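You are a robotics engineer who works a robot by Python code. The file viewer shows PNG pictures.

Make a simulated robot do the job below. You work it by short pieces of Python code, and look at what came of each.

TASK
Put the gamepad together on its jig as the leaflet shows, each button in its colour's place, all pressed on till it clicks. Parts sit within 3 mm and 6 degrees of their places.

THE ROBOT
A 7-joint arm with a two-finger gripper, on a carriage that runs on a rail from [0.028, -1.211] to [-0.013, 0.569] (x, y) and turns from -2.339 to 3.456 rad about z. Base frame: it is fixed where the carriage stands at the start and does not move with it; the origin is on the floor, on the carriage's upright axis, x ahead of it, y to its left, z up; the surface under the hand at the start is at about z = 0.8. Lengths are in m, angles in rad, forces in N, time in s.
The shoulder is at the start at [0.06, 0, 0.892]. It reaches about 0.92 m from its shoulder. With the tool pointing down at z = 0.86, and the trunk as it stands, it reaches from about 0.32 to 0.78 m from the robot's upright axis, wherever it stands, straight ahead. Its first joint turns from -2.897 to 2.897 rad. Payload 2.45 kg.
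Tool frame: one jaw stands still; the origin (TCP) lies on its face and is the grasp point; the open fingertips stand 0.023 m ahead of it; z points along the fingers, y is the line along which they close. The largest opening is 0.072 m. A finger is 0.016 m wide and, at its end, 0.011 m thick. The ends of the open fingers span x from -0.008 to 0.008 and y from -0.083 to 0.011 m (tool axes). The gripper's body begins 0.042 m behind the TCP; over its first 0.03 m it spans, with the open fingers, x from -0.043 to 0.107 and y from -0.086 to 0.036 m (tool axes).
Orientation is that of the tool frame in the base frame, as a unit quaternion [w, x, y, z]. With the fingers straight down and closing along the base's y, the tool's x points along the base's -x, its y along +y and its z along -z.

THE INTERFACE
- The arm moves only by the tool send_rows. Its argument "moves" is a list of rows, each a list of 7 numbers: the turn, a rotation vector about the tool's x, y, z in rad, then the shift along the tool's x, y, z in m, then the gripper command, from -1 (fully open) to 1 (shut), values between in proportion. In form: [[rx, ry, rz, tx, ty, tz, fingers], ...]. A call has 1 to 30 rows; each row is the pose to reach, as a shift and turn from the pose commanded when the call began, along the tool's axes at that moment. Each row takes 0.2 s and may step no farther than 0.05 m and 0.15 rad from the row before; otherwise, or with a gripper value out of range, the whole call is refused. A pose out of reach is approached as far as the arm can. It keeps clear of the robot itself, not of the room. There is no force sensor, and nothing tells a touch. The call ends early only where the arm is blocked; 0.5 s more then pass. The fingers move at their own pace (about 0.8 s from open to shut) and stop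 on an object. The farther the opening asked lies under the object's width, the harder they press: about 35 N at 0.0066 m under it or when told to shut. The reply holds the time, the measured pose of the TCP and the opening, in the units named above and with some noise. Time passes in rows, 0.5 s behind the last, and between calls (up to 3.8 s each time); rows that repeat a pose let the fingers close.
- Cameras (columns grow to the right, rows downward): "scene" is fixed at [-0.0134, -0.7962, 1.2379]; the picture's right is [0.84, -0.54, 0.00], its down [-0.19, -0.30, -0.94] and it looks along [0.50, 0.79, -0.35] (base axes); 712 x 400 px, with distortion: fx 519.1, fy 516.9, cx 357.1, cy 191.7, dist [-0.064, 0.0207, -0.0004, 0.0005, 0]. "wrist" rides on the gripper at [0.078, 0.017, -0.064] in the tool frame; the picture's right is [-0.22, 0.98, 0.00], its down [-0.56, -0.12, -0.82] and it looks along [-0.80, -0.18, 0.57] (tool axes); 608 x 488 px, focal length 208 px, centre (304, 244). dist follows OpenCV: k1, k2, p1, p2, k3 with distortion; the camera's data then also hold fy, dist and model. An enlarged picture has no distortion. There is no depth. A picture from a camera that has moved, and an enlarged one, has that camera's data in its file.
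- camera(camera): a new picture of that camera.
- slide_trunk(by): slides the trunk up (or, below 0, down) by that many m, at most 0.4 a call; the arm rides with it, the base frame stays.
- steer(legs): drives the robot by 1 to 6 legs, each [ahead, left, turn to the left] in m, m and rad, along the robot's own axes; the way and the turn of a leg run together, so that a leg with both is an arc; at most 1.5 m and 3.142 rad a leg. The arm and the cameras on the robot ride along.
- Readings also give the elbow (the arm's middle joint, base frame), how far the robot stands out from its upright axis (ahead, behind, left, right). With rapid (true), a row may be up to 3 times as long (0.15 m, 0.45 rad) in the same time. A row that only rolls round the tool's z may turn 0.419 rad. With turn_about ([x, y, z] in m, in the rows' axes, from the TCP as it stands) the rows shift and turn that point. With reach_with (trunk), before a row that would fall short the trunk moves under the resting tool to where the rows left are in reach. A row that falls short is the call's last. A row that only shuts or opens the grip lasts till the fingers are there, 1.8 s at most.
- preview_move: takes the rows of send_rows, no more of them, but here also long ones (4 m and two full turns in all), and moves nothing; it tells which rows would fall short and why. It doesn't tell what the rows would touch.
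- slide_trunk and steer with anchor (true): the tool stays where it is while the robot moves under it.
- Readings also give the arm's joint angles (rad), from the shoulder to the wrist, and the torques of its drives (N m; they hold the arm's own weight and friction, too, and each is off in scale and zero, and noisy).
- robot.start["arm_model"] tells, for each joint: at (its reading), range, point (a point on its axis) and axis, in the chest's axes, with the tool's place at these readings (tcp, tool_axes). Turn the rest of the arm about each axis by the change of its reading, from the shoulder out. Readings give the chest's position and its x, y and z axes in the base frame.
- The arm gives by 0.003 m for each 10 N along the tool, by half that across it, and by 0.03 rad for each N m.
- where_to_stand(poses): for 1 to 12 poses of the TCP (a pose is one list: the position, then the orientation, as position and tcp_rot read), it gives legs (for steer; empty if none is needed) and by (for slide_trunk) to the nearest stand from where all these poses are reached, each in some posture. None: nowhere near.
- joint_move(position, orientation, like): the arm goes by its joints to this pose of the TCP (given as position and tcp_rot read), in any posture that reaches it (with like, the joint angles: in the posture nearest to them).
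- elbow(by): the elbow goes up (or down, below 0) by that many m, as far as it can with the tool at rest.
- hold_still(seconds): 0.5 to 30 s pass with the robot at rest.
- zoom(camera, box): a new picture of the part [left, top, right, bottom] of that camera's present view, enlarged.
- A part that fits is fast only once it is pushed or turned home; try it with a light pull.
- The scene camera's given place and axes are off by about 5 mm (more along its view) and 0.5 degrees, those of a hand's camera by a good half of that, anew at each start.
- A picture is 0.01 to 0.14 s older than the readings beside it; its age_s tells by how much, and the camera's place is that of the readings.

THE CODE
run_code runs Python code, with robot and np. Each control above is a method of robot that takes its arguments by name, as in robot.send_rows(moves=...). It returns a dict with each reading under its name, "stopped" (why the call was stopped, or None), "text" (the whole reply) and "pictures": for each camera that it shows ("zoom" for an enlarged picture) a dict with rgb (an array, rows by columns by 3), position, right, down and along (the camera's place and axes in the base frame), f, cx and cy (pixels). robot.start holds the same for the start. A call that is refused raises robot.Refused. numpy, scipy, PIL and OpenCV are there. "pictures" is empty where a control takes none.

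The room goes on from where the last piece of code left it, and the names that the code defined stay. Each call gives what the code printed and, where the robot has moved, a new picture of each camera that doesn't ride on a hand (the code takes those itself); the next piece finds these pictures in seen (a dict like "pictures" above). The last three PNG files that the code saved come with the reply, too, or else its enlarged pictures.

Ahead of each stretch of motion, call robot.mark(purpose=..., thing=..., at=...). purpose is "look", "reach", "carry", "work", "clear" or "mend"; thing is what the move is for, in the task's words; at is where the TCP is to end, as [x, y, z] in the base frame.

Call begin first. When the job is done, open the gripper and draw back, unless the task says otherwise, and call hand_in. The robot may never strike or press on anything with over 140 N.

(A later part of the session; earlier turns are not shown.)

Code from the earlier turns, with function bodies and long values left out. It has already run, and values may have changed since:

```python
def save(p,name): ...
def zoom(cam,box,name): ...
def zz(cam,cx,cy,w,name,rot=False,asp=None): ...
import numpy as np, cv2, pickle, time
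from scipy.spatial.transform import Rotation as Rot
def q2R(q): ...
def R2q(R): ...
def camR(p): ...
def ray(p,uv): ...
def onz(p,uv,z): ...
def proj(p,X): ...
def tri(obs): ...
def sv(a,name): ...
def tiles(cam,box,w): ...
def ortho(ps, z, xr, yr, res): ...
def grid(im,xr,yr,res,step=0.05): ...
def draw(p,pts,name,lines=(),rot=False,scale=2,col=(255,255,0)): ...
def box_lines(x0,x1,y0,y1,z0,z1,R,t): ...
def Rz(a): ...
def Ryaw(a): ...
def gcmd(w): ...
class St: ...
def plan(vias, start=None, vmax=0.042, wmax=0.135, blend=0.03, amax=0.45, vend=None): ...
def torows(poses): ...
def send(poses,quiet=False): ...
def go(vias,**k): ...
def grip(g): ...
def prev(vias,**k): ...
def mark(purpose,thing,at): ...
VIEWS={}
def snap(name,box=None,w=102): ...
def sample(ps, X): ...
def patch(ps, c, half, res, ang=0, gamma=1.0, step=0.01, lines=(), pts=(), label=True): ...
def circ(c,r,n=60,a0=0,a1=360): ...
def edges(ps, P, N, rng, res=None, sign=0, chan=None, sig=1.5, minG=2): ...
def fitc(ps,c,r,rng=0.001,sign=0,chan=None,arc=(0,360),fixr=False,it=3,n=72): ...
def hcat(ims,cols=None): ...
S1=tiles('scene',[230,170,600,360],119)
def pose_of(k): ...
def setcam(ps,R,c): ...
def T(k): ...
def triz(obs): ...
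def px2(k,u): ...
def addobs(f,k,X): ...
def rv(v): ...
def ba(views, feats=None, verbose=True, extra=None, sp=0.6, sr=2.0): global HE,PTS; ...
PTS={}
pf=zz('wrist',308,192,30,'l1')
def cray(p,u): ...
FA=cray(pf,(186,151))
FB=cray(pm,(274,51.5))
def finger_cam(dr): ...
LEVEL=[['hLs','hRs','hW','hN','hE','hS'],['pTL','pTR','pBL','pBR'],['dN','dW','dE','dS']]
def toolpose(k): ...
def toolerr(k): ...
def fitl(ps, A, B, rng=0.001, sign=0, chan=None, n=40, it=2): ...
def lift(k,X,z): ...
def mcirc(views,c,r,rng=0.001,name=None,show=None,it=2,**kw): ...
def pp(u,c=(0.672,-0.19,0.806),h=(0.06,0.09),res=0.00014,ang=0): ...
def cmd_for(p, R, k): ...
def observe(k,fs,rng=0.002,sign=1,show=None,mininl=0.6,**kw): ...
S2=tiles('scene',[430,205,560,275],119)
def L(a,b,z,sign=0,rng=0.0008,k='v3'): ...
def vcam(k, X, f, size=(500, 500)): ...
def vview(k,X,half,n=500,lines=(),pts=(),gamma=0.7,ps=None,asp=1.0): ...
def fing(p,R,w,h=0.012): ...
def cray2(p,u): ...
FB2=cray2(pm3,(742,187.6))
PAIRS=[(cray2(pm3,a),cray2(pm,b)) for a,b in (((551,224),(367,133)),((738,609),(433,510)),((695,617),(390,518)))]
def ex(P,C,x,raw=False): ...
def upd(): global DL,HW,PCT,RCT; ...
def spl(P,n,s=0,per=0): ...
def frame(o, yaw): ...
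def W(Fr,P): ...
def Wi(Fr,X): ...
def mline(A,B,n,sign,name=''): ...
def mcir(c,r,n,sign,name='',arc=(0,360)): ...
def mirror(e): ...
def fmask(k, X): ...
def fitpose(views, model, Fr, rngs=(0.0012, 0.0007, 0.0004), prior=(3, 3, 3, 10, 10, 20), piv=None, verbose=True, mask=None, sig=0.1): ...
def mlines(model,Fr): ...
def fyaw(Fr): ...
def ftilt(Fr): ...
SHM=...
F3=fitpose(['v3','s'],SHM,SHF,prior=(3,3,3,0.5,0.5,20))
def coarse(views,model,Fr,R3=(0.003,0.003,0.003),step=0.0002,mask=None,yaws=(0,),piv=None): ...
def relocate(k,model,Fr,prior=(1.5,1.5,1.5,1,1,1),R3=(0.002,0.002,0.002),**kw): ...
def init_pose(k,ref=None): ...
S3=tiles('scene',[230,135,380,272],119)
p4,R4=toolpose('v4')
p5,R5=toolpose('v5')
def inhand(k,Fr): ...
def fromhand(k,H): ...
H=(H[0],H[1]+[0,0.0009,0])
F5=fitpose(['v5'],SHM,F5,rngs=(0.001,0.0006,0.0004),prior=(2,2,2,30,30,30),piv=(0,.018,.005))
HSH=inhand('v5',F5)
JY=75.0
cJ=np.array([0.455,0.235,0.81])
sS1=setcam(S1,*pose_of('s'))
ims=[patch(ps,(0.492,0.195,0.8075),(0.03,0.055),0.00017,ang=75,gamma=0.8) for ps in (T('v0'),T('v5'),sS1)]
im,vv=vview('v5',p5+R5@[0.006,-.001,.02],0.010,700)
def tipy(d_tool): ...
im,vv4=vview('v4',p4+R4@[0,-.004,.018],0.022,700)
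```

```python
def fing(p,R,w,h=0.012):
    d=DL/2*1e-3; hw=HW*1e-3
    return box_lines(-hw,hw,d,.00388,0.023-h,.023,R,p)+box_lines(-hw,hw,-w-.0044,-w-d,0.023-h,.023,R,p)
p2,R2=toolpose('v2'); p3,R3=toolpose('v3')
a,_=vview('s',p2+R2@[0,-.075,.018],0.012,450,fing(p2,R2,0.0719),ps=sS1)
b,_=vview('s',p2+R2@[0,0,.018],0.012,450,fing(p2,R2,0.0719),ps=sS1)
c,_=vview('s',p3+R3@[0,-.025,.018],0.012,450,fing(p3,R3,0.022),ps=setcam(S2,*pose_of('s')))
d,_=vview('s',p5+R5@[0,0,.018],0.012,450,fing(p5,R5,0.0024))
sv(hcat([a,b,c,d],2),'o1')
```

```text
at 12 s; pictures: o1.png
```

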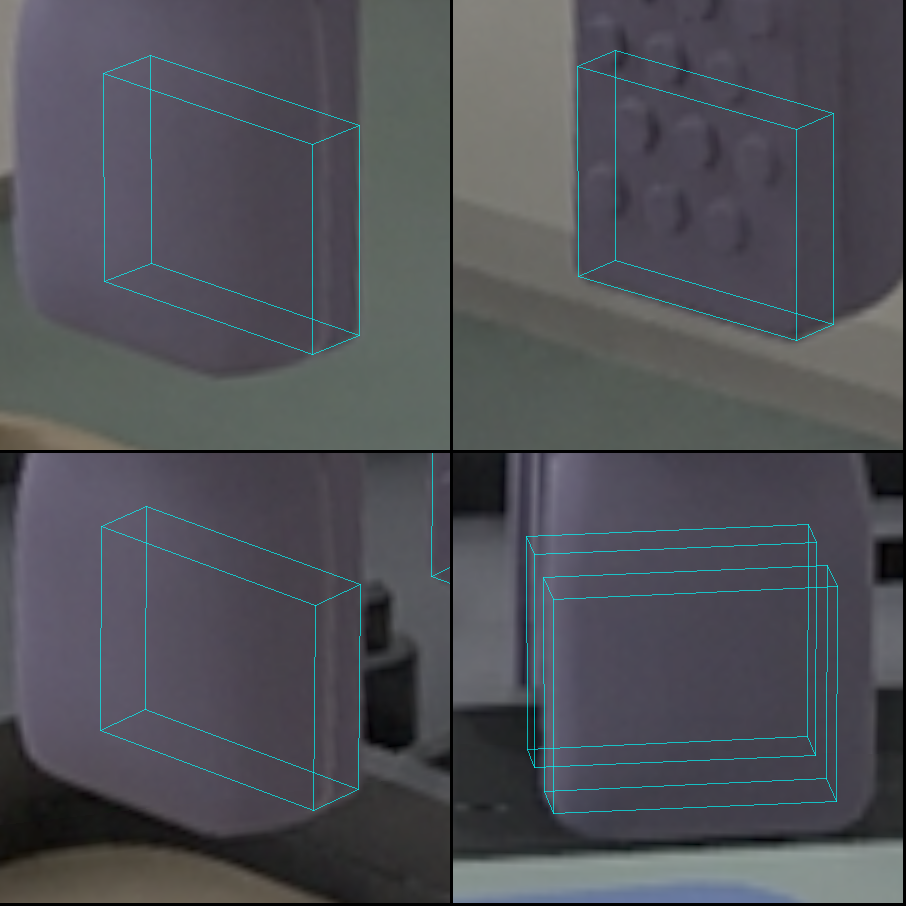

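```python
VIEWS['s']['tiles']=S1; sh=[]
def ob(f,k,c,r,rng=0.0008,mininl=0.4,**kw):
    o=fitc(T(k),c,r,rng,**kw)
    if o is None: print(f,k,'unseen'); return
    print(f,k,o['c'],'r %.2f inl %.2f'%(o['r']*1e3,o['inl']),'' if o['inl']>=mininl else 'REJECT')
    if o['inl']>=mininl: addobs(f,k,o['c'])
    sh.append(patch(T(k),o['c'],r*1.6,r*3.2/130,step=0,lines=[circ(o['c'],o['r'])],gamma=0.8)); return o
g=lambda u,c,off:pp((u[0]-off[0],u[1]-off[1]),c,(0.03,0.03),0.00015)
cp=(0.36,-0.05,0.803); ct=(0.44,0.04,0.813)
for f,a,b in (('e1',(514,176),(940,179)),('e2',(625,192),(1051,196)),('e3',(609,303),(1035,307)),('e4',(497,287),(923,290))):
    ob(f,'v5',g(a,cp,(404,0)),0.0024,sign=1); ob(f,'s',g(b,cp,(808,0)),0.0024,sign=1)
ob('e2','v0',g((230,189),cp,(0,0)),0.0024,sign=1,arc=(-100,100))
for k,u,off in (('v0',(253,573),0),('v5',(653,578),404),('s',(1066,576),808)): ob('t1',k,g(u,ct,(off,404)),0.0019,sign=1)
cj=(0.492,0.195,0.8075); gj=lambda u,off:pp((u[0]-off[0],u[1]-off[1]),cj,(0.03,0.055),0.00017,75)
def arcfor(k,c,w=80):
    d=pose_of(k)[1]-c; a=np.degrees(np.arctan2(d[1],d[0])); return (a-w,a+w)
for f,L_ in (('jRi',(('v0',(179,122),(0,0)),('v5',(824,122),(651,0)),('s',(179,476),(0,356)))),('jRo',(('v0',(447,45),(0,0)),('v5',(1093,45),(651,0)),('s',(447,399),(0,356))))):
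    for k,u,off in L_:
        c=gj(u,off); ob(f,k,c,0.0039,sign=0,arc=arcfor(k,c,85),fixr=True); 
observe('v5',['pTL','pBL','dN','dW','dS','dE'],rng=0.002,show=sh)
sv(hcat(sh,9),'o1')
LEVEL+= [['e1','e2','e3','e4'],['jRi','jRo']]
```

```text
e1 v5 [ 0.3637 -0.0365  0.803 ] r 2.38 inl 1.00 
e1 s [ 0.3632 -0.0397  0.803 ] r 2.36 inl 0.93 
e2 v5 [ 0.3612 -0.0531  0.803 ] r 2.38 inl 1.00 
e2 s [ 0.3606 -0.0565  0.803 ] r 2.42 inl 0.97 
e3 v5 [ 0.3445 -0.0507  0.803 ] r 2.38 inl 1.00 
e3 s [ 0.3439 -0.0541  0.803 ] r 2.42 inl 0.96 
e4 v5 [ 0.347 -0.034  0.803] r 2.38 inl 1.00 
e4 s [ 0.3464 -0.0373  0.803 ] r 2.42 inl 0.89 
e2 v0 [ 0.3616 -0.0545  0.803 ] r 2.39 inl 1.00 
t1 v0 [0.4447 0.032  0.813 ] r 1.91 inl 1.00 
t1 v5 [0.4439 0.0327 0.813 ] r 1.93 inl 1.00 
t1 s [0.4443 0.0312 0.813 ] r 1.89 inl 0.96 
jRi v0 [0.4706 0.2104 0.8075] r 3.90 inl 1.00 
jRi v5 [0.4696 0.2106 0.8075] r 3.90 inl 0.99 
jRi s [0.4705 0.2105 0.8075] r 3.90 inl 0.74 
jRo v0 [0.5181 0.2111 0.8075] r 3.90 inl 1.00 
jRo v5 [0.517  0.2114 0.8075] r 3.90 inl 1.00 
jRo s [0.518  0.2115 0.8075] r 3.90 inl 0.83 
pTL [-0.51  0.56] r 1.89 inl 0.90 
pBL [-0.49  0.46] r 1.92 inl 0.99 
dN [-0.28  1.15] r 2.37 inl 0.78 
dW [-0.24  0.98] r 2.35 inl 0.78 
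dS [-0.2   1.01] r 2.36 inl 0.74 
dE [-0.22  1.07] r 2.36 inl 0.78
at 12 s; pictures: o1.png
```

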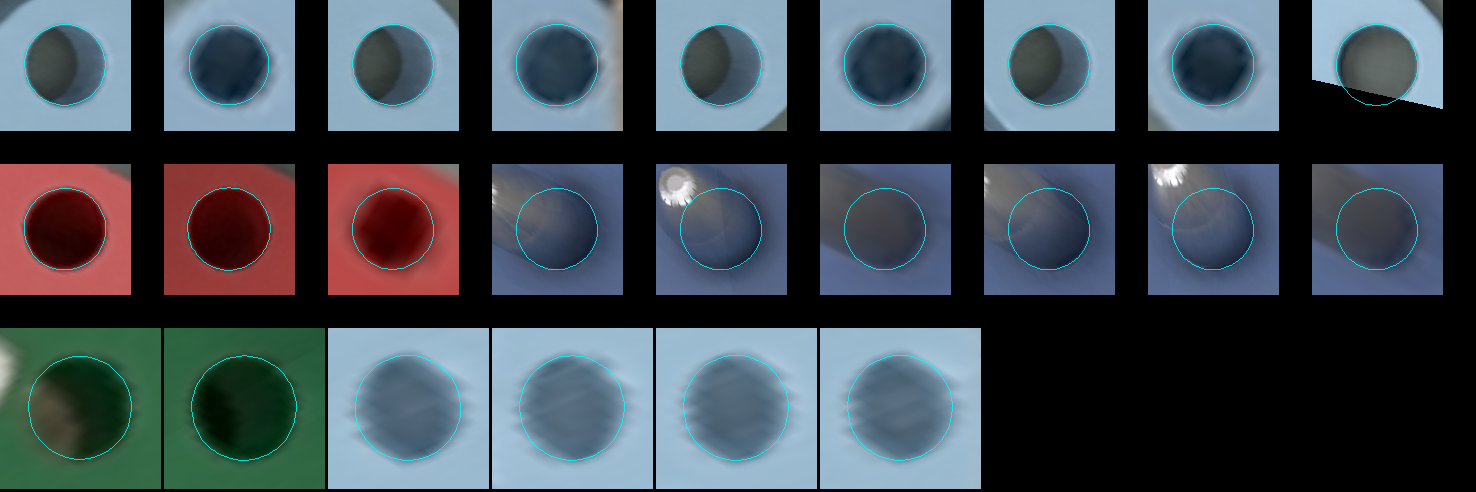

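```python
BAV=['v0','v1','v2','v3','v5','s']
P=ba(BAV,extra=ex,sp=0.7,sr=0.7); upd(); print(PCT,DL,HW)
for k in BAV[:-1]: print(k,toolerr(k))
for f in ('e1','t1','jRi','jRo','pTL','hLs','ringL','dN'): print(f,P[f])
zj=P['jRi'][2]; sh=[]; JP={}
for f,u in (('jLo',(124,492)),('jLi',(376,561)),('jRi',(779,561)),('jRo',(1031,488)),('jTL',(499,127)),('jTR',(654,125))):
    c=lift('s',pp(u,cJ,(0.075,0.12),0.00018,75),zj)
    o=fitc(T('s'),c,0.0039,0.001,arc=arcfor('s',c,88),fixr=True); JP[f]=o['c']; print(f,o['c'],o['inl']); sh.append(patch(T('s'),o['c'],0.007,0.00008,step=0,lines=[circ(o['c'],o['r'])],gamma=0.8))
sv(hcat(sh),'o1')
d=(JP['jRo']-JP['jLo'])+(JP['jRi']-JP['jLi']); JY=np.degrees(np.arctan2(d[1],d[0]))+90; print(JY)
Ft=frame((JP['jRo']+JP['jLo'])/2,JY)
for f in JP: print(f,Wi(Ft,JP[f])*1e3)
# where the outline sits between the pins
OUT=np.vstack([SHM[1][0],SHM[5][0],SHM[9][0]])[:,:2]
def gaps(dy,pins): 
    from scipy.spatial import cKDTree
    o=np.vstack([spl(SHM[1][0][:,:2],2000)[0],spl(SHM[5][0][:,:2],2000)[0],np.c_[np.linspace(-.03,.03,500),np.full(500,.0685)]])
    return cKDTree(o+dy).query(pins)[0]*1e3-3.9
pins=np.array([Wi(Ft,JP[f])[:2] for f in JP])
for dy in np.arange(-0.012,-0.003,0.001): print(round(dy,4),np.round(gaps([0,dy],pins),2))
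```

```text
hand-eye [-0.22  1.45 -1.75  0.12  3.06  3.06] sd [0.4  0.37 0.42 0.71 0.74 0.92]
v0 [-0.16  0.22 -0.56  0.22 -0.21  0.95]
v1 [ 0.39 -0.18 -0.14  0.11  0.33  0.11]
v2 [-1.17  0.46 -0.63  0.5   1.05  0.27]
v3 [ 0.32 -0.37  1.56 -0.13 -0.59 -0.09]
v5 [ 0.55 -0.06 -0.   -0.35 -0.22 -1.27]
s [-6.25 -7.9   4.84  3.73 -0.48 11.86]
res mm: rms 0.027 []
[ 0.078   0.0186 -0.0658] 1.5077698048873154 7.5907492984367035
v0 (array([ 0.5844,  0.4714, -0.4265]), array([ 0.2179, -0.2147,  0.9527]))
v1 (array([ 0.9889,  0.7196, -1.0316]), array([ 3.5606, -0.502 , -0.2342]))
v2 (array([ 1.2472,  1.0896, -0.6164]), array([-1.2862, -0.5592, -0.685 ]))
v3 (array([ 1.4408,  0.9127, -0.8665]), array([ 1.9034,  2.3752, -0.7951]))
v5 (array([ 0.434,  1.222, -0.516]), array([-0.5996,  0.8888,  2.5718]))
e1 [ 0.364  -0.0377  0.8018]
t1 [0.4447 0.0321 0.8125]
jRi [0.4703 0.2101 0.8075]
jRo [0.5177 0.2109 0.8075]
pTL [ 0.4881 -0.1346  0.8121]
hLs [ 0.5708 -0.1576  0.8178]
ringL [ 0.6463 -0.1409  0.8094]
dN [ 0.4905 -0.3186  0.8129]
jLo [0.359  0.2529 0.8075] 0.7638888888888888
jLi [0.3996 0.2286 0.8075] 0.7361111111111112
jRi [0.4702 0.2101 0.8075] 0.7777777777777778
jRo [0.5177 0.2111 0.8075] 0.7916666666666666
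jTL [0.4418 0.2992 0.8075] 0.7916666666666666
jTR [0.4689 0.2919 0.8075] 0.7083333333333334
75.2555292787488
jLo [-82.0532   0.046    0.    ]
jLi [-36.5718 -13.1639   0.    ]
jRi [ 36.4154 -13.0718   0.    ]
jRo [82.0532 -0.046   0.    ]
jTL [-13.7639  65.9226   0.    ]
jTR [14.2579 65.7467  0.    ]
-0.012 [ 1.7  -0.15 -0.01  1.68  5.52  5.35]
-0.011 [1.5  0.02 0.15 1.48 4.52 4.35]
-0.01 [1.3  0.19 0.33 1.28 3.52 3.35]
-0.009 [1.1  0.37 0.51 1.08 2.52 2.35]
-0.008 [0.89 0.56 0.7  0.88 1.52 1.35]
-0.007 [0.69 0.77 0.9  0.67 0.52 0.35]
-0.006 [ 0.49  1.    1.13  0.48 -0.48 -0.65]
-0.005 [ 0.31  1.24  1.37  0.29 -1.48 -1.65]
-0.004 [ 0.13  1.51  1.63  0.11 -2.48 -2.65]
at 12 s; pictures: o1.png
```

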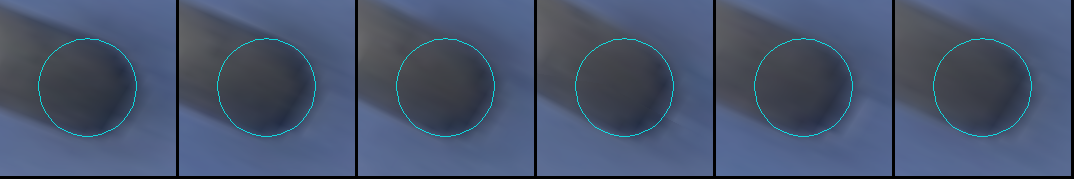

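```python
VIEWS['s']['tiles']=S3
F5=fromhand('v5',HSH); F5=fitpose(['v5','s'],SHM,F5,rngs=(0.0008,0.0005,0.0004),prior=(2,2,2,30,30,30),piv=(0,.018,.005))
HSH=inhand('v5',F5); p5,R5=toolpose('v5'); print('tip in shell',Wi(F5,p5+R5@[0,0,.023])*1e3,HSH[0])
JY=75.17
JF=frame(W(Ft,(0,-0.0073,0)),JY); print(JF)
def tool_for(Fr,H,dz=0):
    R=Fr[0]@H[0].T; return Fr[1]+[0,0,dz]-R@H[1],R
pt,Rt_=tool_for(JF,HSH,0.013); pc,Rc=cmd_for(pt,Rt_,'v5'); print(pc)
mark('carry','bottom shell',pc-[0,0,0.013])
go([(pc+[0,-0.005,0.045],Rc,1),(pc,Rc,1,0.4)])
V=snap('v6',[60,0,520,260]); init_pose('v6','v5'); sv(V['full']['rgb'],'l1')
```

```text
d [ 0.02 -0.05 -0.25 -2.43 -2.99  2.25] sd [0.03 0.06 0.03 0.75 0.48 1.2 ] n 794 inl 0.74
tip in shell [-0.0039 18.8381  3.7354] [[-1.      0.0039 -0.0017]
 [ 0.0039  1.     -0.0005]
 [ 0.0017 -0.0005 -1.    ]]
(array([[ 0.9667,  0.256 ,  0.    ],
       [-0.256 ,  0.9667, -0.    ],
       [-0.    ,  0.    ,  1.    ]]), array([0.4365, 0.2249, 0.8075]))
[0.4408 0.2419 0.8477]
t 14.2 rows 9 cmd [0.4408 0.2419 0.8477] err mm [-0.4  0.1 -0.4] mrad [-1.4  4.7 -1.5] w 0.0024 tq [0.45, -21.44, 0.38, -5.12, 0.04, 0.02, 0.02]
v6 cam in cmd tool: [ 78.19  18.59 -63.47] rot [2.   4.22 2.05] age 0.12
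at 14 s; pictures: scene, l1.png
```

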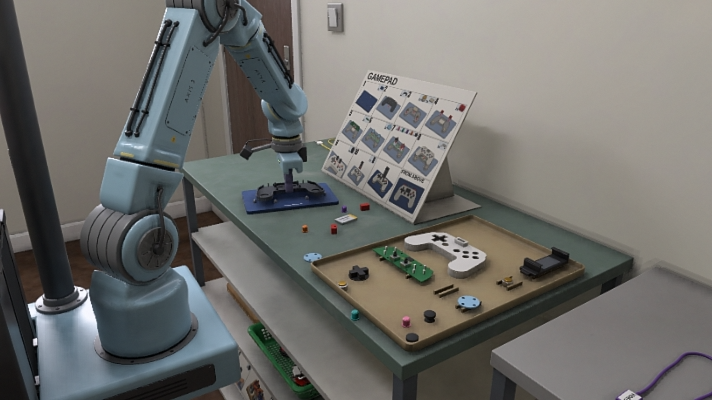

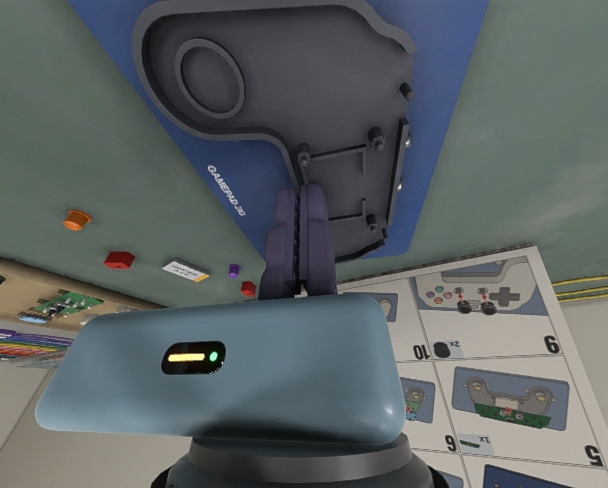

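```python
JE={}
for nm,A,B,ks in (('bot',(0.0,-.0455,0),(.09,-.0455,0),['v0','v5','s']),('right',(.104,-.03,0),(.104,.03,0),['v0','v5','s']),('top',(-.09,.088,0),(.09,.088,0),['s']),('left',(-.104,-.03,0),(-.104,.07,0),['s'])):
    for k in ks:
        ps=T(k) if k!='s' else setcam(S1,*pose_of('s'))
        o=fitl(ps,W(JF,A),W(JF,B),0.005,it=3); print(nm,k,Wi(JF,o['A'])*1e3,Wi(JF,o['B'])*1e3,o['inl'])
S4=tiles('scene',[230,160,349,225],119); VIEWS['s']['tiles']=S4
F6=fromhand('v6',HSH); F6=fitpose(['v6'],SHM,F6,rngs=(0.0006,0.0004),prior=(2,2,2,2,2,2),piv=(0,.018,.005))
print(Wi(JF,F6[1])*1e3,fyaw(F6),ftilt(F6))
Fs=fitpose(['s'],SHM,coarse(['s'],SHM,F6,(0.002,0.002,0)),rngs=(0.0006,0.0004),prior=(2,2,0.3,1,1,3),piv=(0,.018,.005)); print(Wi(JF,Fs[1])*1e3,fyaw(Fs))
sv(patch(T('v6'),W(JF,(0,.02,0)),(0.08,0.115),0.00018,ang=JY,gamma=0.8),'o1')
sv(vview('s',W(F6,(0,.02,-.003)),0.045,600,mlines(SHM,F6),asp=2.2)[0],'o2')
```

```text
bot v0 [  0.     -41.1382   0.    ] [ 90.     -41.4355   0.    ] 1.0
bot v5 [  0.     -41.0021   0.    ] [ 90.   -41.28   0.  ] 0.85
bot s [ -0.0001 -41.6373   0.    ] [ 89.9999 -41.5584   0.    ] 0.6
right v0 [104.7508 -30.       0.    ] [104.9404  30.0001   0.    ] 1.0
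right v5 [104.7441 -29.9999   0.    ] [104.9624  30.       0.    ] 0.9
right s [104.8927 -30.0003   0.    ] [105.0988  30.       0.    ] 0.775
top s [-90.0009  94.5622   0.    ] [89.9993 94.1345  0.    ] 0.475
left s [-105.2871  -30.0001    0.    ] [-104.9684   69.9999    0.    ] 1.0
d [-0.01  0.1   0.14  0.02  1.23 -0.34] sd [0.04 0.05 0.08 1.74 1.27 1.39] n 293 inl 0.73
[-0.3144  0.0366 13.0481] 74.8854343003331 [ 4.9 -0.1]
coarse score 0.70 [-0.4 -1.8  0. ] 0
d [ 0.01  0.07 -0.04 -0.53 -1.53  0.95] sd [0.1  0.56 0.2  0.68 0.59 1.66] n 493 inl 0.71
[-0.6862 -1.6895 13.0204] 74.9402576359259
at 14 s; pictures: o1.png, o2.png
```

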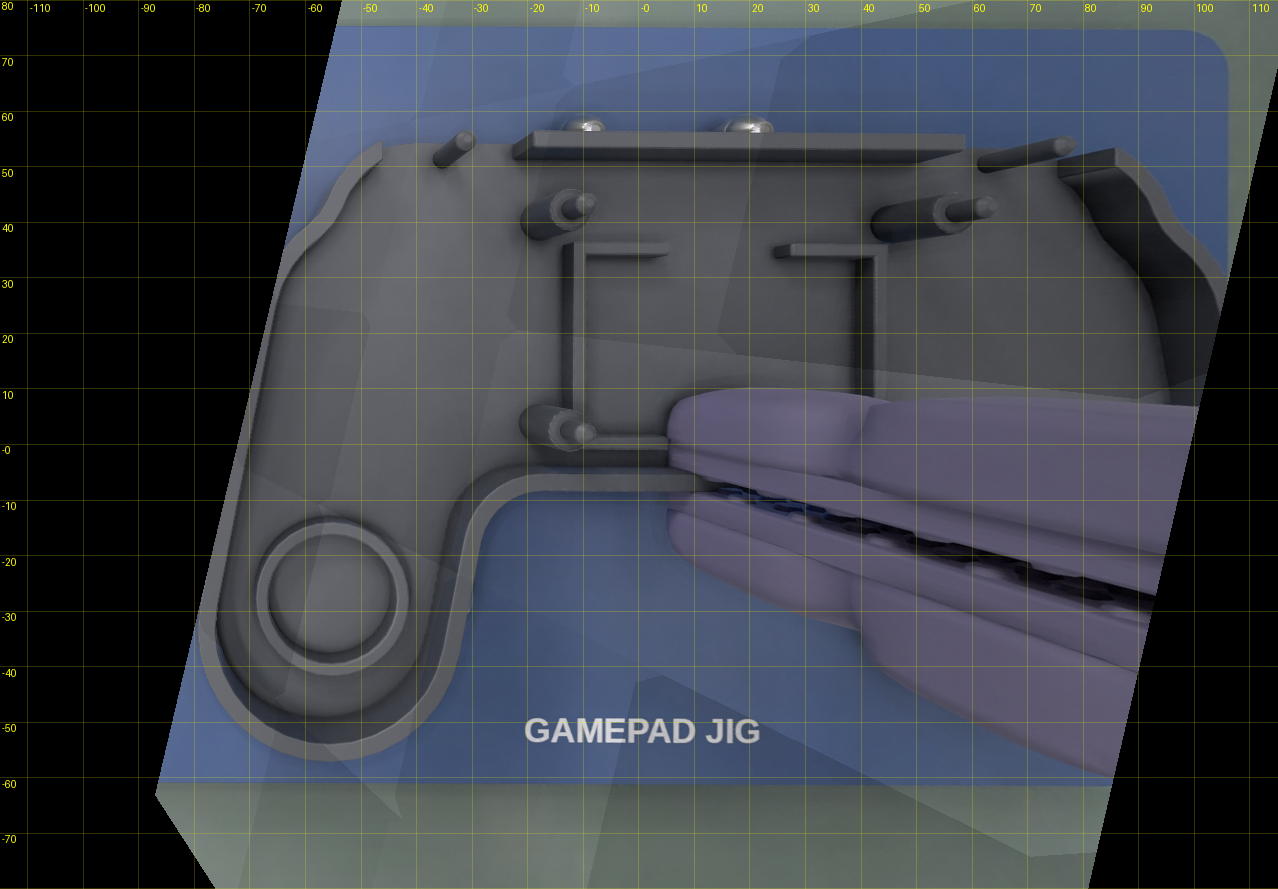

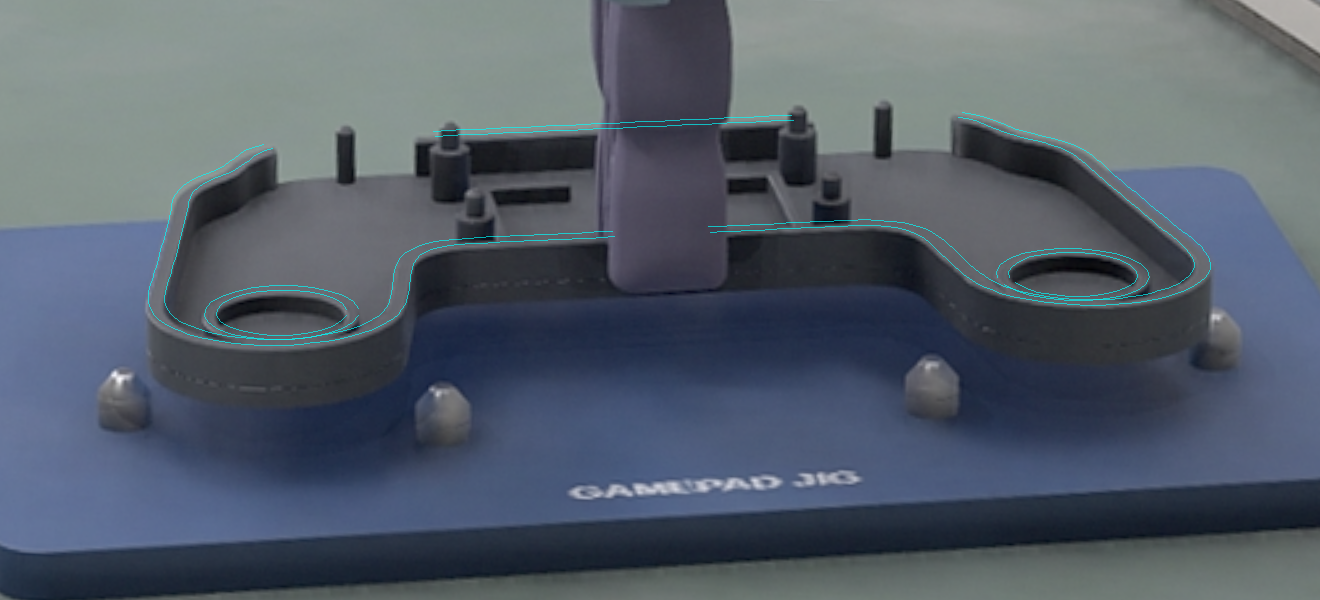

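```python
JF=frame(W(JF,(-0.00012,0,0)),75.0)
JM=[mline((-.095,-.04115,0),(.095,-.04115,0),50,0,'bot'),mline((.105,-.032,0),(.105,.085,0),30,0,'right'),mline((-.095,.0944,0),(.095,.0944,0),50,0,'top')]
def shellmask(k,X):
    c=pose_of(k)[1]; Y=Wi(F6,lift(k,X,F6[1][2]+0.005)); return ~((np.abs(Y[:,0])<0.083)&(Y[:,1]>-0.025)&(Y[:,1]<0.071))
relocate('v6',JM,JF,mask=shellmask,R3=(0.0015,0.0015,0.0015),prior=(1.5,1.5,1.5,0.7,0.7,0.7),verbose=2)
F6=fromhand('v6',HSH); print(Wi(JF,F6[1])*1e3,fyaw(F6),ftilt(F6),toolerr('v6'))
Fs=fitpose(['s'],SHM,F6,rngs=(0.001,0.0006,0.0004),prior=(2,0.2,2,1,1,3),piv=(0,.018,.005)); print(Wi(JF,Fs[1])*1e3,fyaw(Fs))
```

```text
coarse score 0.86 [-0.1  0.5  0.5] 0
d [ 0.16 -0.01  0.03  0.   -0.03 -0.35] sd [0.47 0.12 0.09 0.7  0.64 0.6 ] n 84 inl 0.99
   v6 bot 43 / 46 med -0.00 inl 0.98
   v6 right 2 / 2 med -0.01 inl 1.00
   v6 top 39 / 50 med -0.00 inl 1.00
[-0.2246 -0.5261 12.3723] 74.9251368730853 [3.7 0.2] (array([ 0.1428,  0.7877, -1.1659]), array([-0.8104,  4.6293, -1.7029]))
d [-0.17 -0.    0.22 -0.52 -1.15 -0.21] sd [0.05 0.19 0.07 0.65 0.56 1.6 ] n 493 inl 0.74
[-0.3942 -0.5324 12.6016] 74.91309110864134
at 14 s; pictures: none, as the robot has not moved
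```

```python
pt,Rt_=tool_for(JF,HSH,0); pc,Rc=cmd_for(pt,Rt_,'v6')
mark('work','bottom shell',pc)
go([(pc+[0,0,0.008],Rc,1,0.15),(pc-[0,0,0.005],Rc,1,0.08)],blend=0.003)
V=snap('v7',[130,0,520,230]); init_pose('v7')
VIEWS['s']['tiles']=tiles('scene',[230,160,349,225],119)
F6=fromhand('v7',HSH)
relocate('v7',JM,JF,mask=shellmask,R3=(0.0,0.003,0.003),prior=(1.5,1.5,1.5,0.7,0.7,0.7),verbose=2)
F7=fitpose(['v7','s'],SHM,coarse(['v7','s'],SHM,JF,(0.002,0.002,0.002)),rngs=(0.0006,0.0004),prior=(2,2,2,10,10,10),piv=(0,.018,.005))
print(Wi(JF,F7[1])*1e3,fyaw(F7),ftilt(F7),toolerr('v7'))
p7,R7=toolpose('v7'); print('tip in shell',Wi(F7,p7+R7@[0,0,.023])*1e3)
sv(vview('s',W(F7,(0,.02,0)),0.045,600,mlines(SHM,F7),asp=2.2)[0],'o2')
```

```text
t 15.4 rows 5 cmd [0.4411 0.2424 0.8304] err mm [ 1.6 -0.8  4.9] mrad [ 3.6  1.7 -0.8] w 0.0024 tq [-0.17, -13.77, 0.18, -2.92, 0.01, -0.42, 0.0]
v7 cam in cmd tool: [ 77.74  18.05 -69.58] rot [-1.04  1.58  1.78] age 0.104
coarse score 0.38 [0.  0.  1.2] 0
d [ 0.   -0.04  0.   -0.   -0.   -0.02] sd [1.5  0.12 0.09 0.7  0.68 0.66] n 48 inl 1.00
   v7 bot 20 / 47 med 0.00 inl 1.00
   v7 top 28 / 50 med 0.00 inl 1.00
coarse score 0.65 [0.6 0.2 0.4] 0
d [ 0.04 -0.1   0.11  2.4  -2.01 -3.  ] sd [0.04 0.06 0.03 0.81 0.55 1.28] n 753 inl 0.63
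[0.5949 0.1092 0.4699] 74.82798132026828 [-2.6 -1.8] (array([0.5212, 0.7624, 4.1619]), array([ 1.4302,  1.2593, -1.7554]))
tip in shell [-0.2147 18.8801  3.5487]
at 15 s; pictures: scene, o2.png
```

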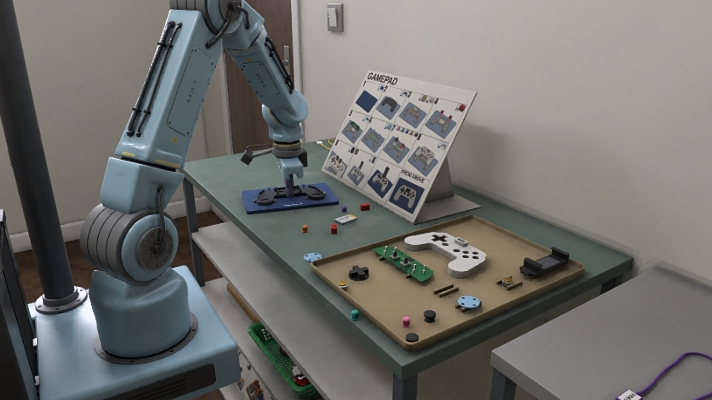

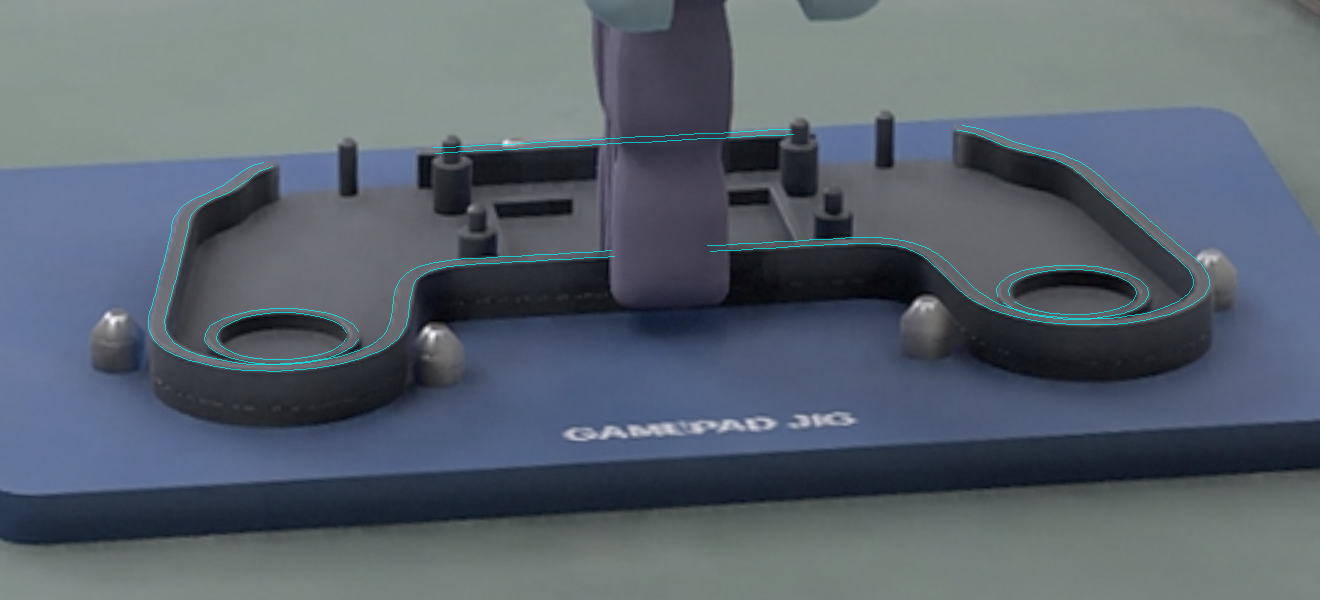

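```python
pseat=pc+[0,0,0.0003]
mark('work','bottom shell',pseat+[0,0,0.002])
go([(pseat+[0,0,0.002],Rc,1,0.1)])
VIEWS['s']['tiles']=tiles('scene',[230,160,349,225],119)
F8=fitpose(['s'],SHM,coarse(['s'],SHM,F7,(0.001,0,0.003)),rngs=(0.0006,0.0004),prior=(2,0.1,2,10,10,10),piv=(0,.018,.005))
print(Wi(JF,F8[1])*1e3,fyaw(F8),ftilt(F8))
```

```text
t 16.1 rows 2 cmd [0.4411 0.2424 0.8377] err mm [-0.1  0.3 -0.2] mrad [-0.9 -1.8 -2.8] w 0.0024 tq [-0.49, -21.42, -0.07, -5.29, -0.08, 0.03, 0.05]
coarse score 0.59 [0.  0.  1.2] 0
d [ 0.18 -0.   -0.02 -1.83 -0.77 -2.92] sd [0.05 0.1  0.04 0.86 0.7  1.97] n 490 inl 0.76
[0.7281 0.0924 1.6875] 74.66055872882673 [-2.8  0.2]
at 16 s; pictures: scene, 277_zoom.png
```

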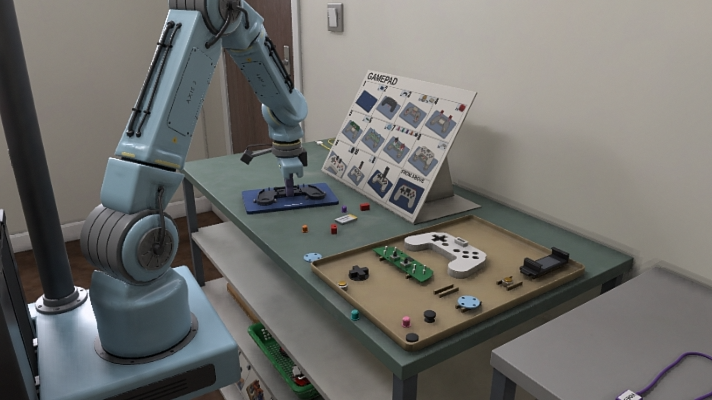

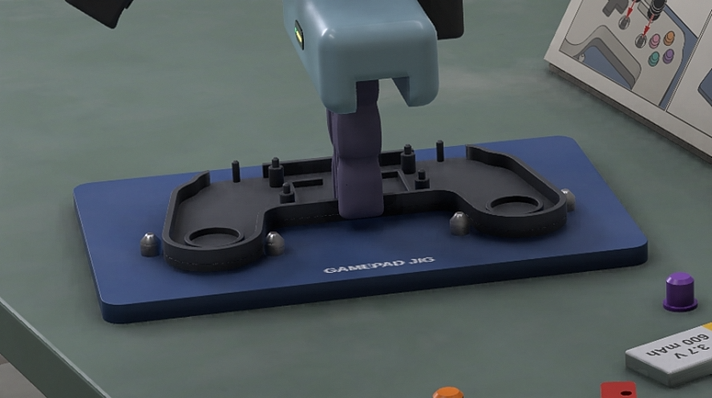

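```python
upJ=JF[0][:,1]; rtJ=JF[0][:,0]
pc2=pc-0.0006*rtJ; Rc2=Rz(0.25)@Rc
mark('work','bottom shell',pc2)
go([(pc2+[0,0,0.0008],Rc2,1,0.05),(pc2-[0,0,0.012],Rc2,1,0.08)],blend=0.001)
VIEWS['s']['tiles']=tiles('scene',[230,160,349,225],119)
F8=fitpose(['s'],SHM,coarse(['s'],SHM,F7,(0.001,0,0.002)),rngs=(0.0006,0.0004),prior=(2,0.1,2,10,10,10),piv=(0,.018,.005))
print(Wi(JF,F8[1])*1e3,fyaw(F8),ftilt(F8))
V=snap('v8',[130,0,520,230]); init_pose('v8')
F6=fromhand('v8',HSH)
relocate('v8',JM,JF,mask=shellmask,R3=(0.0,0.003,0.003),prior=(1.5,1.5,1.5,0.7,0.7,0.7))
F8=fitpose(['v8'],SHM,coarse(['v8'],SHM,JF,(0.002,0.002,0.002)),rngs=(0.0006,0.0004),prior=(2,2,2,1,1,10),piv=(0,.018,.005))
p7,R7=toolpose('v8'); print(Wi(JF,F8[1])*1e3,'tip in shell',Wi(F8,p7+R7@[0,0,.023])*1e3)
sv(vview('s',W(F7,(0,.02,0)),0.045,600,asp=2.2)[0],'o2')
```

```text
t 17.3 rows 5 cmd [0.4405 0.2425 0.8234] err mm [ 0.8 -0.6 12.5] mrad [ 2.8 -4.3  1. ] w 0.0024 tq [-0.78, -7.07, -0.11, 0.04, -0.01, -0.52, 0.02]
coarse score 0.66 [-0.6  0.   0. ] 0
d [-0.11 -0.    0.06 -0.38  0.5   6.51] sd [0.04 0.1  0.04 0.82 0.68 1.87] n 498 inl 0.81
[-0.004   0.1093  0.538 ] 75.20121867988313 [-2.  -1.6]
v8 cam in cmd tool: [ 77.85  18.38 -75.58] rot [-4.45 -4.02 -2.73] age 0.106
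coarse score 0.39 [0.  0.6 0.6] 0
d [ 0.    0.09  0.    0.   -0.09  0.05] sd [1.5  0.12 0.1  0.7  0.68 0.66] n 49 inl 1.00
coarse score 0.69 [0.2 0.4 1. ] 0
d [ 0.03  0.05 -0.25  0.23 -0.2   4.54] sd [0.04 0.07 0.14 0.97 0.98 2.13] n 264 inl 0.75
[0.313  0.4469 0.7421] tip in shell [ 0.0043 18.7774  3.2968]
at 17 s; pictures: scene, o2.png
```

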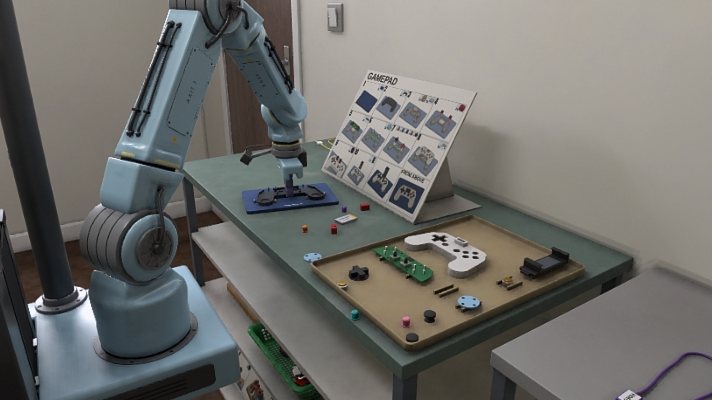

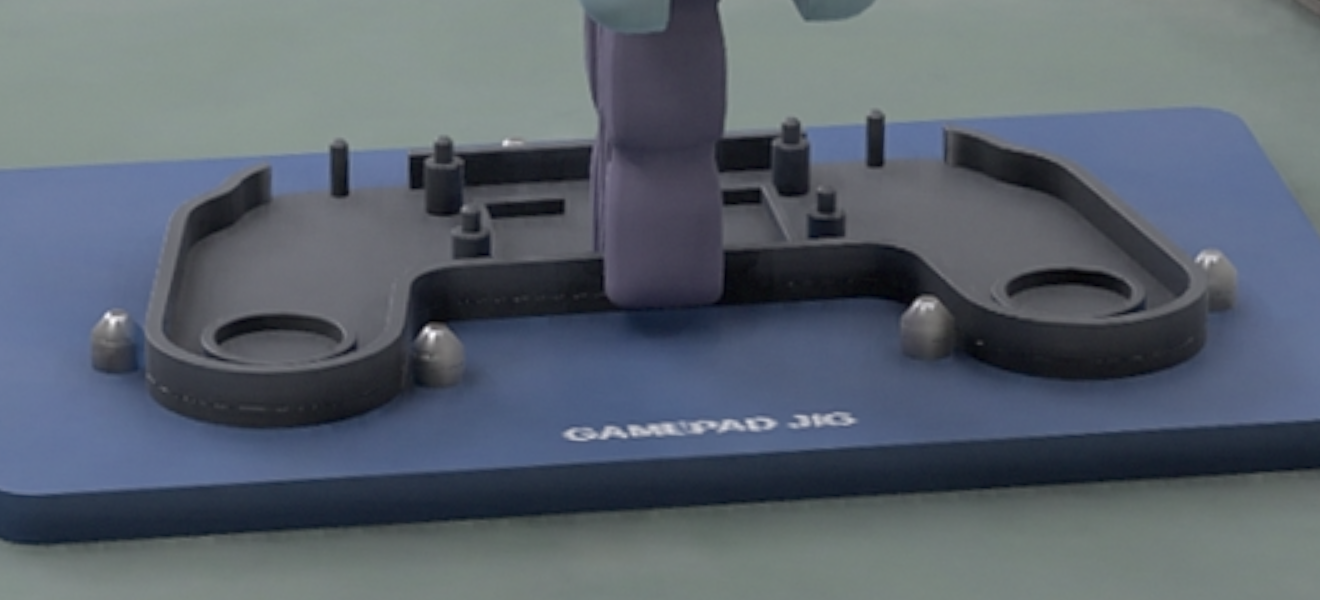

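```python
def TS(S): return setcam(S,*pose_of('s'))
mB=PTS['mot']; print(mB)
ims=[vview('s',mB-[0,0,.005],0.016,420,ps=TS(S1))[0],vview('v2',mB-[0,0,.005],0.016,420)[0],vview('v1',mB-[0,0,.005],0.016,420)[0]]
mA=np.array([0.343,-0.174,mB[2]])
ims+=[vview('s',mA-[0,0,.005],0.016,420,ps=TS(S1))[0],vview('v5',mA-[0,0,.005],0.016,420)[0],vview('v0',mA-[0,0,.005],0.016,420)[0]]
sv(hcat(ims,3),'o1')
```

```text
[ 0.5763 -0.3066  0.8154]
at 17 s; pictures: o1.png
```

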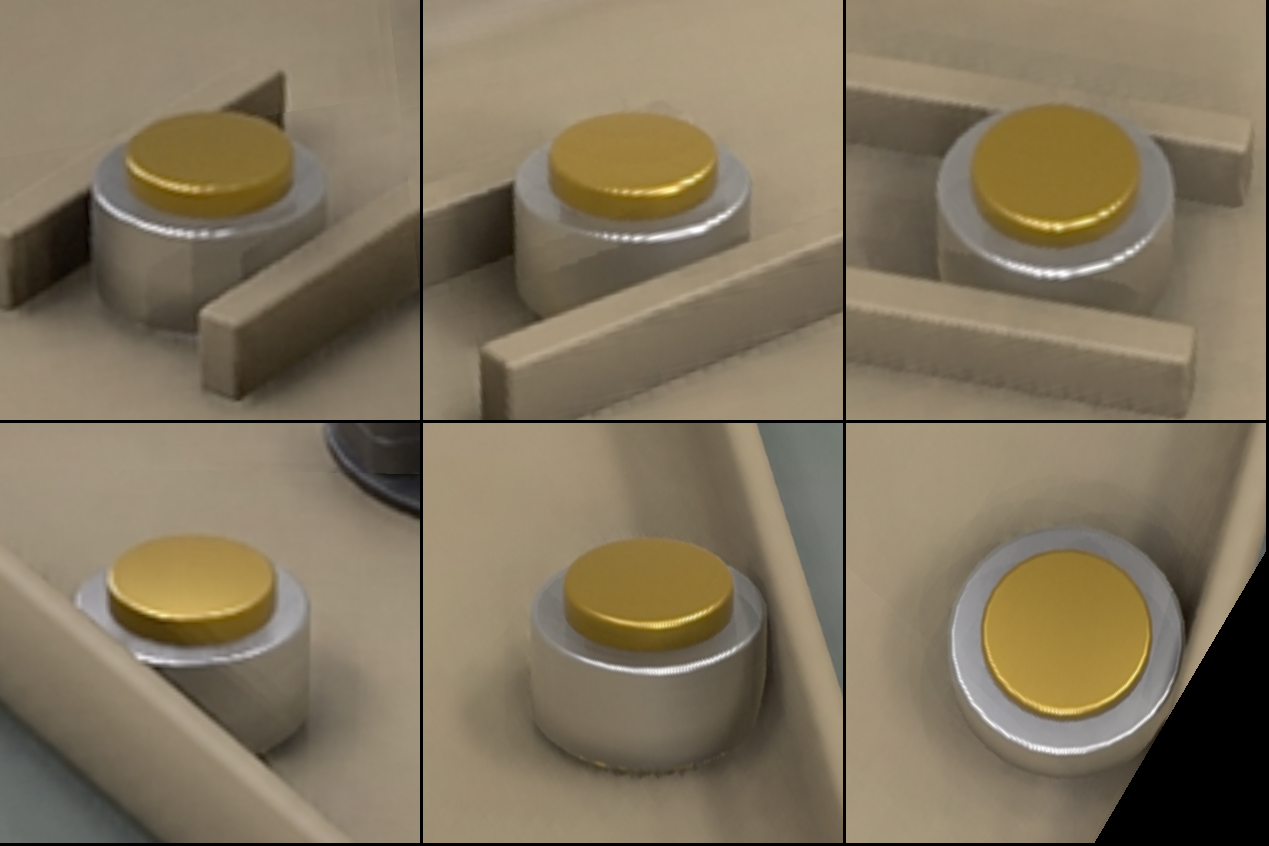

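```python
SHF=F7
VIEWS['s']['tiles']=S1
pc_=np.mean([PTS[k] for k in('pTL','pTR','pBL','pBR')],0); d=PTS['pTR']-PTS['pTL']+PTS['pBR']-PTS['pBL']; PY=np.degrees(np.arctan2(d[1],d[0]))+90
print(pc_,PY,np.linalg.norm(PTS['pTR']-PTS['pTL']),np.linalg.norm(PTS['pTR']-PTS['pBR']))
sv(patch(T('v0'),pc_,(0.032,0.08),0.000125,ang=PY,gamma=0.8),'o1')
sv(hcat([patch(T(k),(0.385,-0.152,0.813),0.028,0.00013,gamma=0.6) for k in('v0','v5','s')]),'o2')
sv(vview('s',pc_,0.035,600,asp=2.1)[0],'o3')
```

```text
[ 0.4733 -0.162   0.8121] 1.3930806560369717 0.054026423896067946 0.031010078201279535
at 17 s; pictures: o1.png, o2.png, o3.png
```

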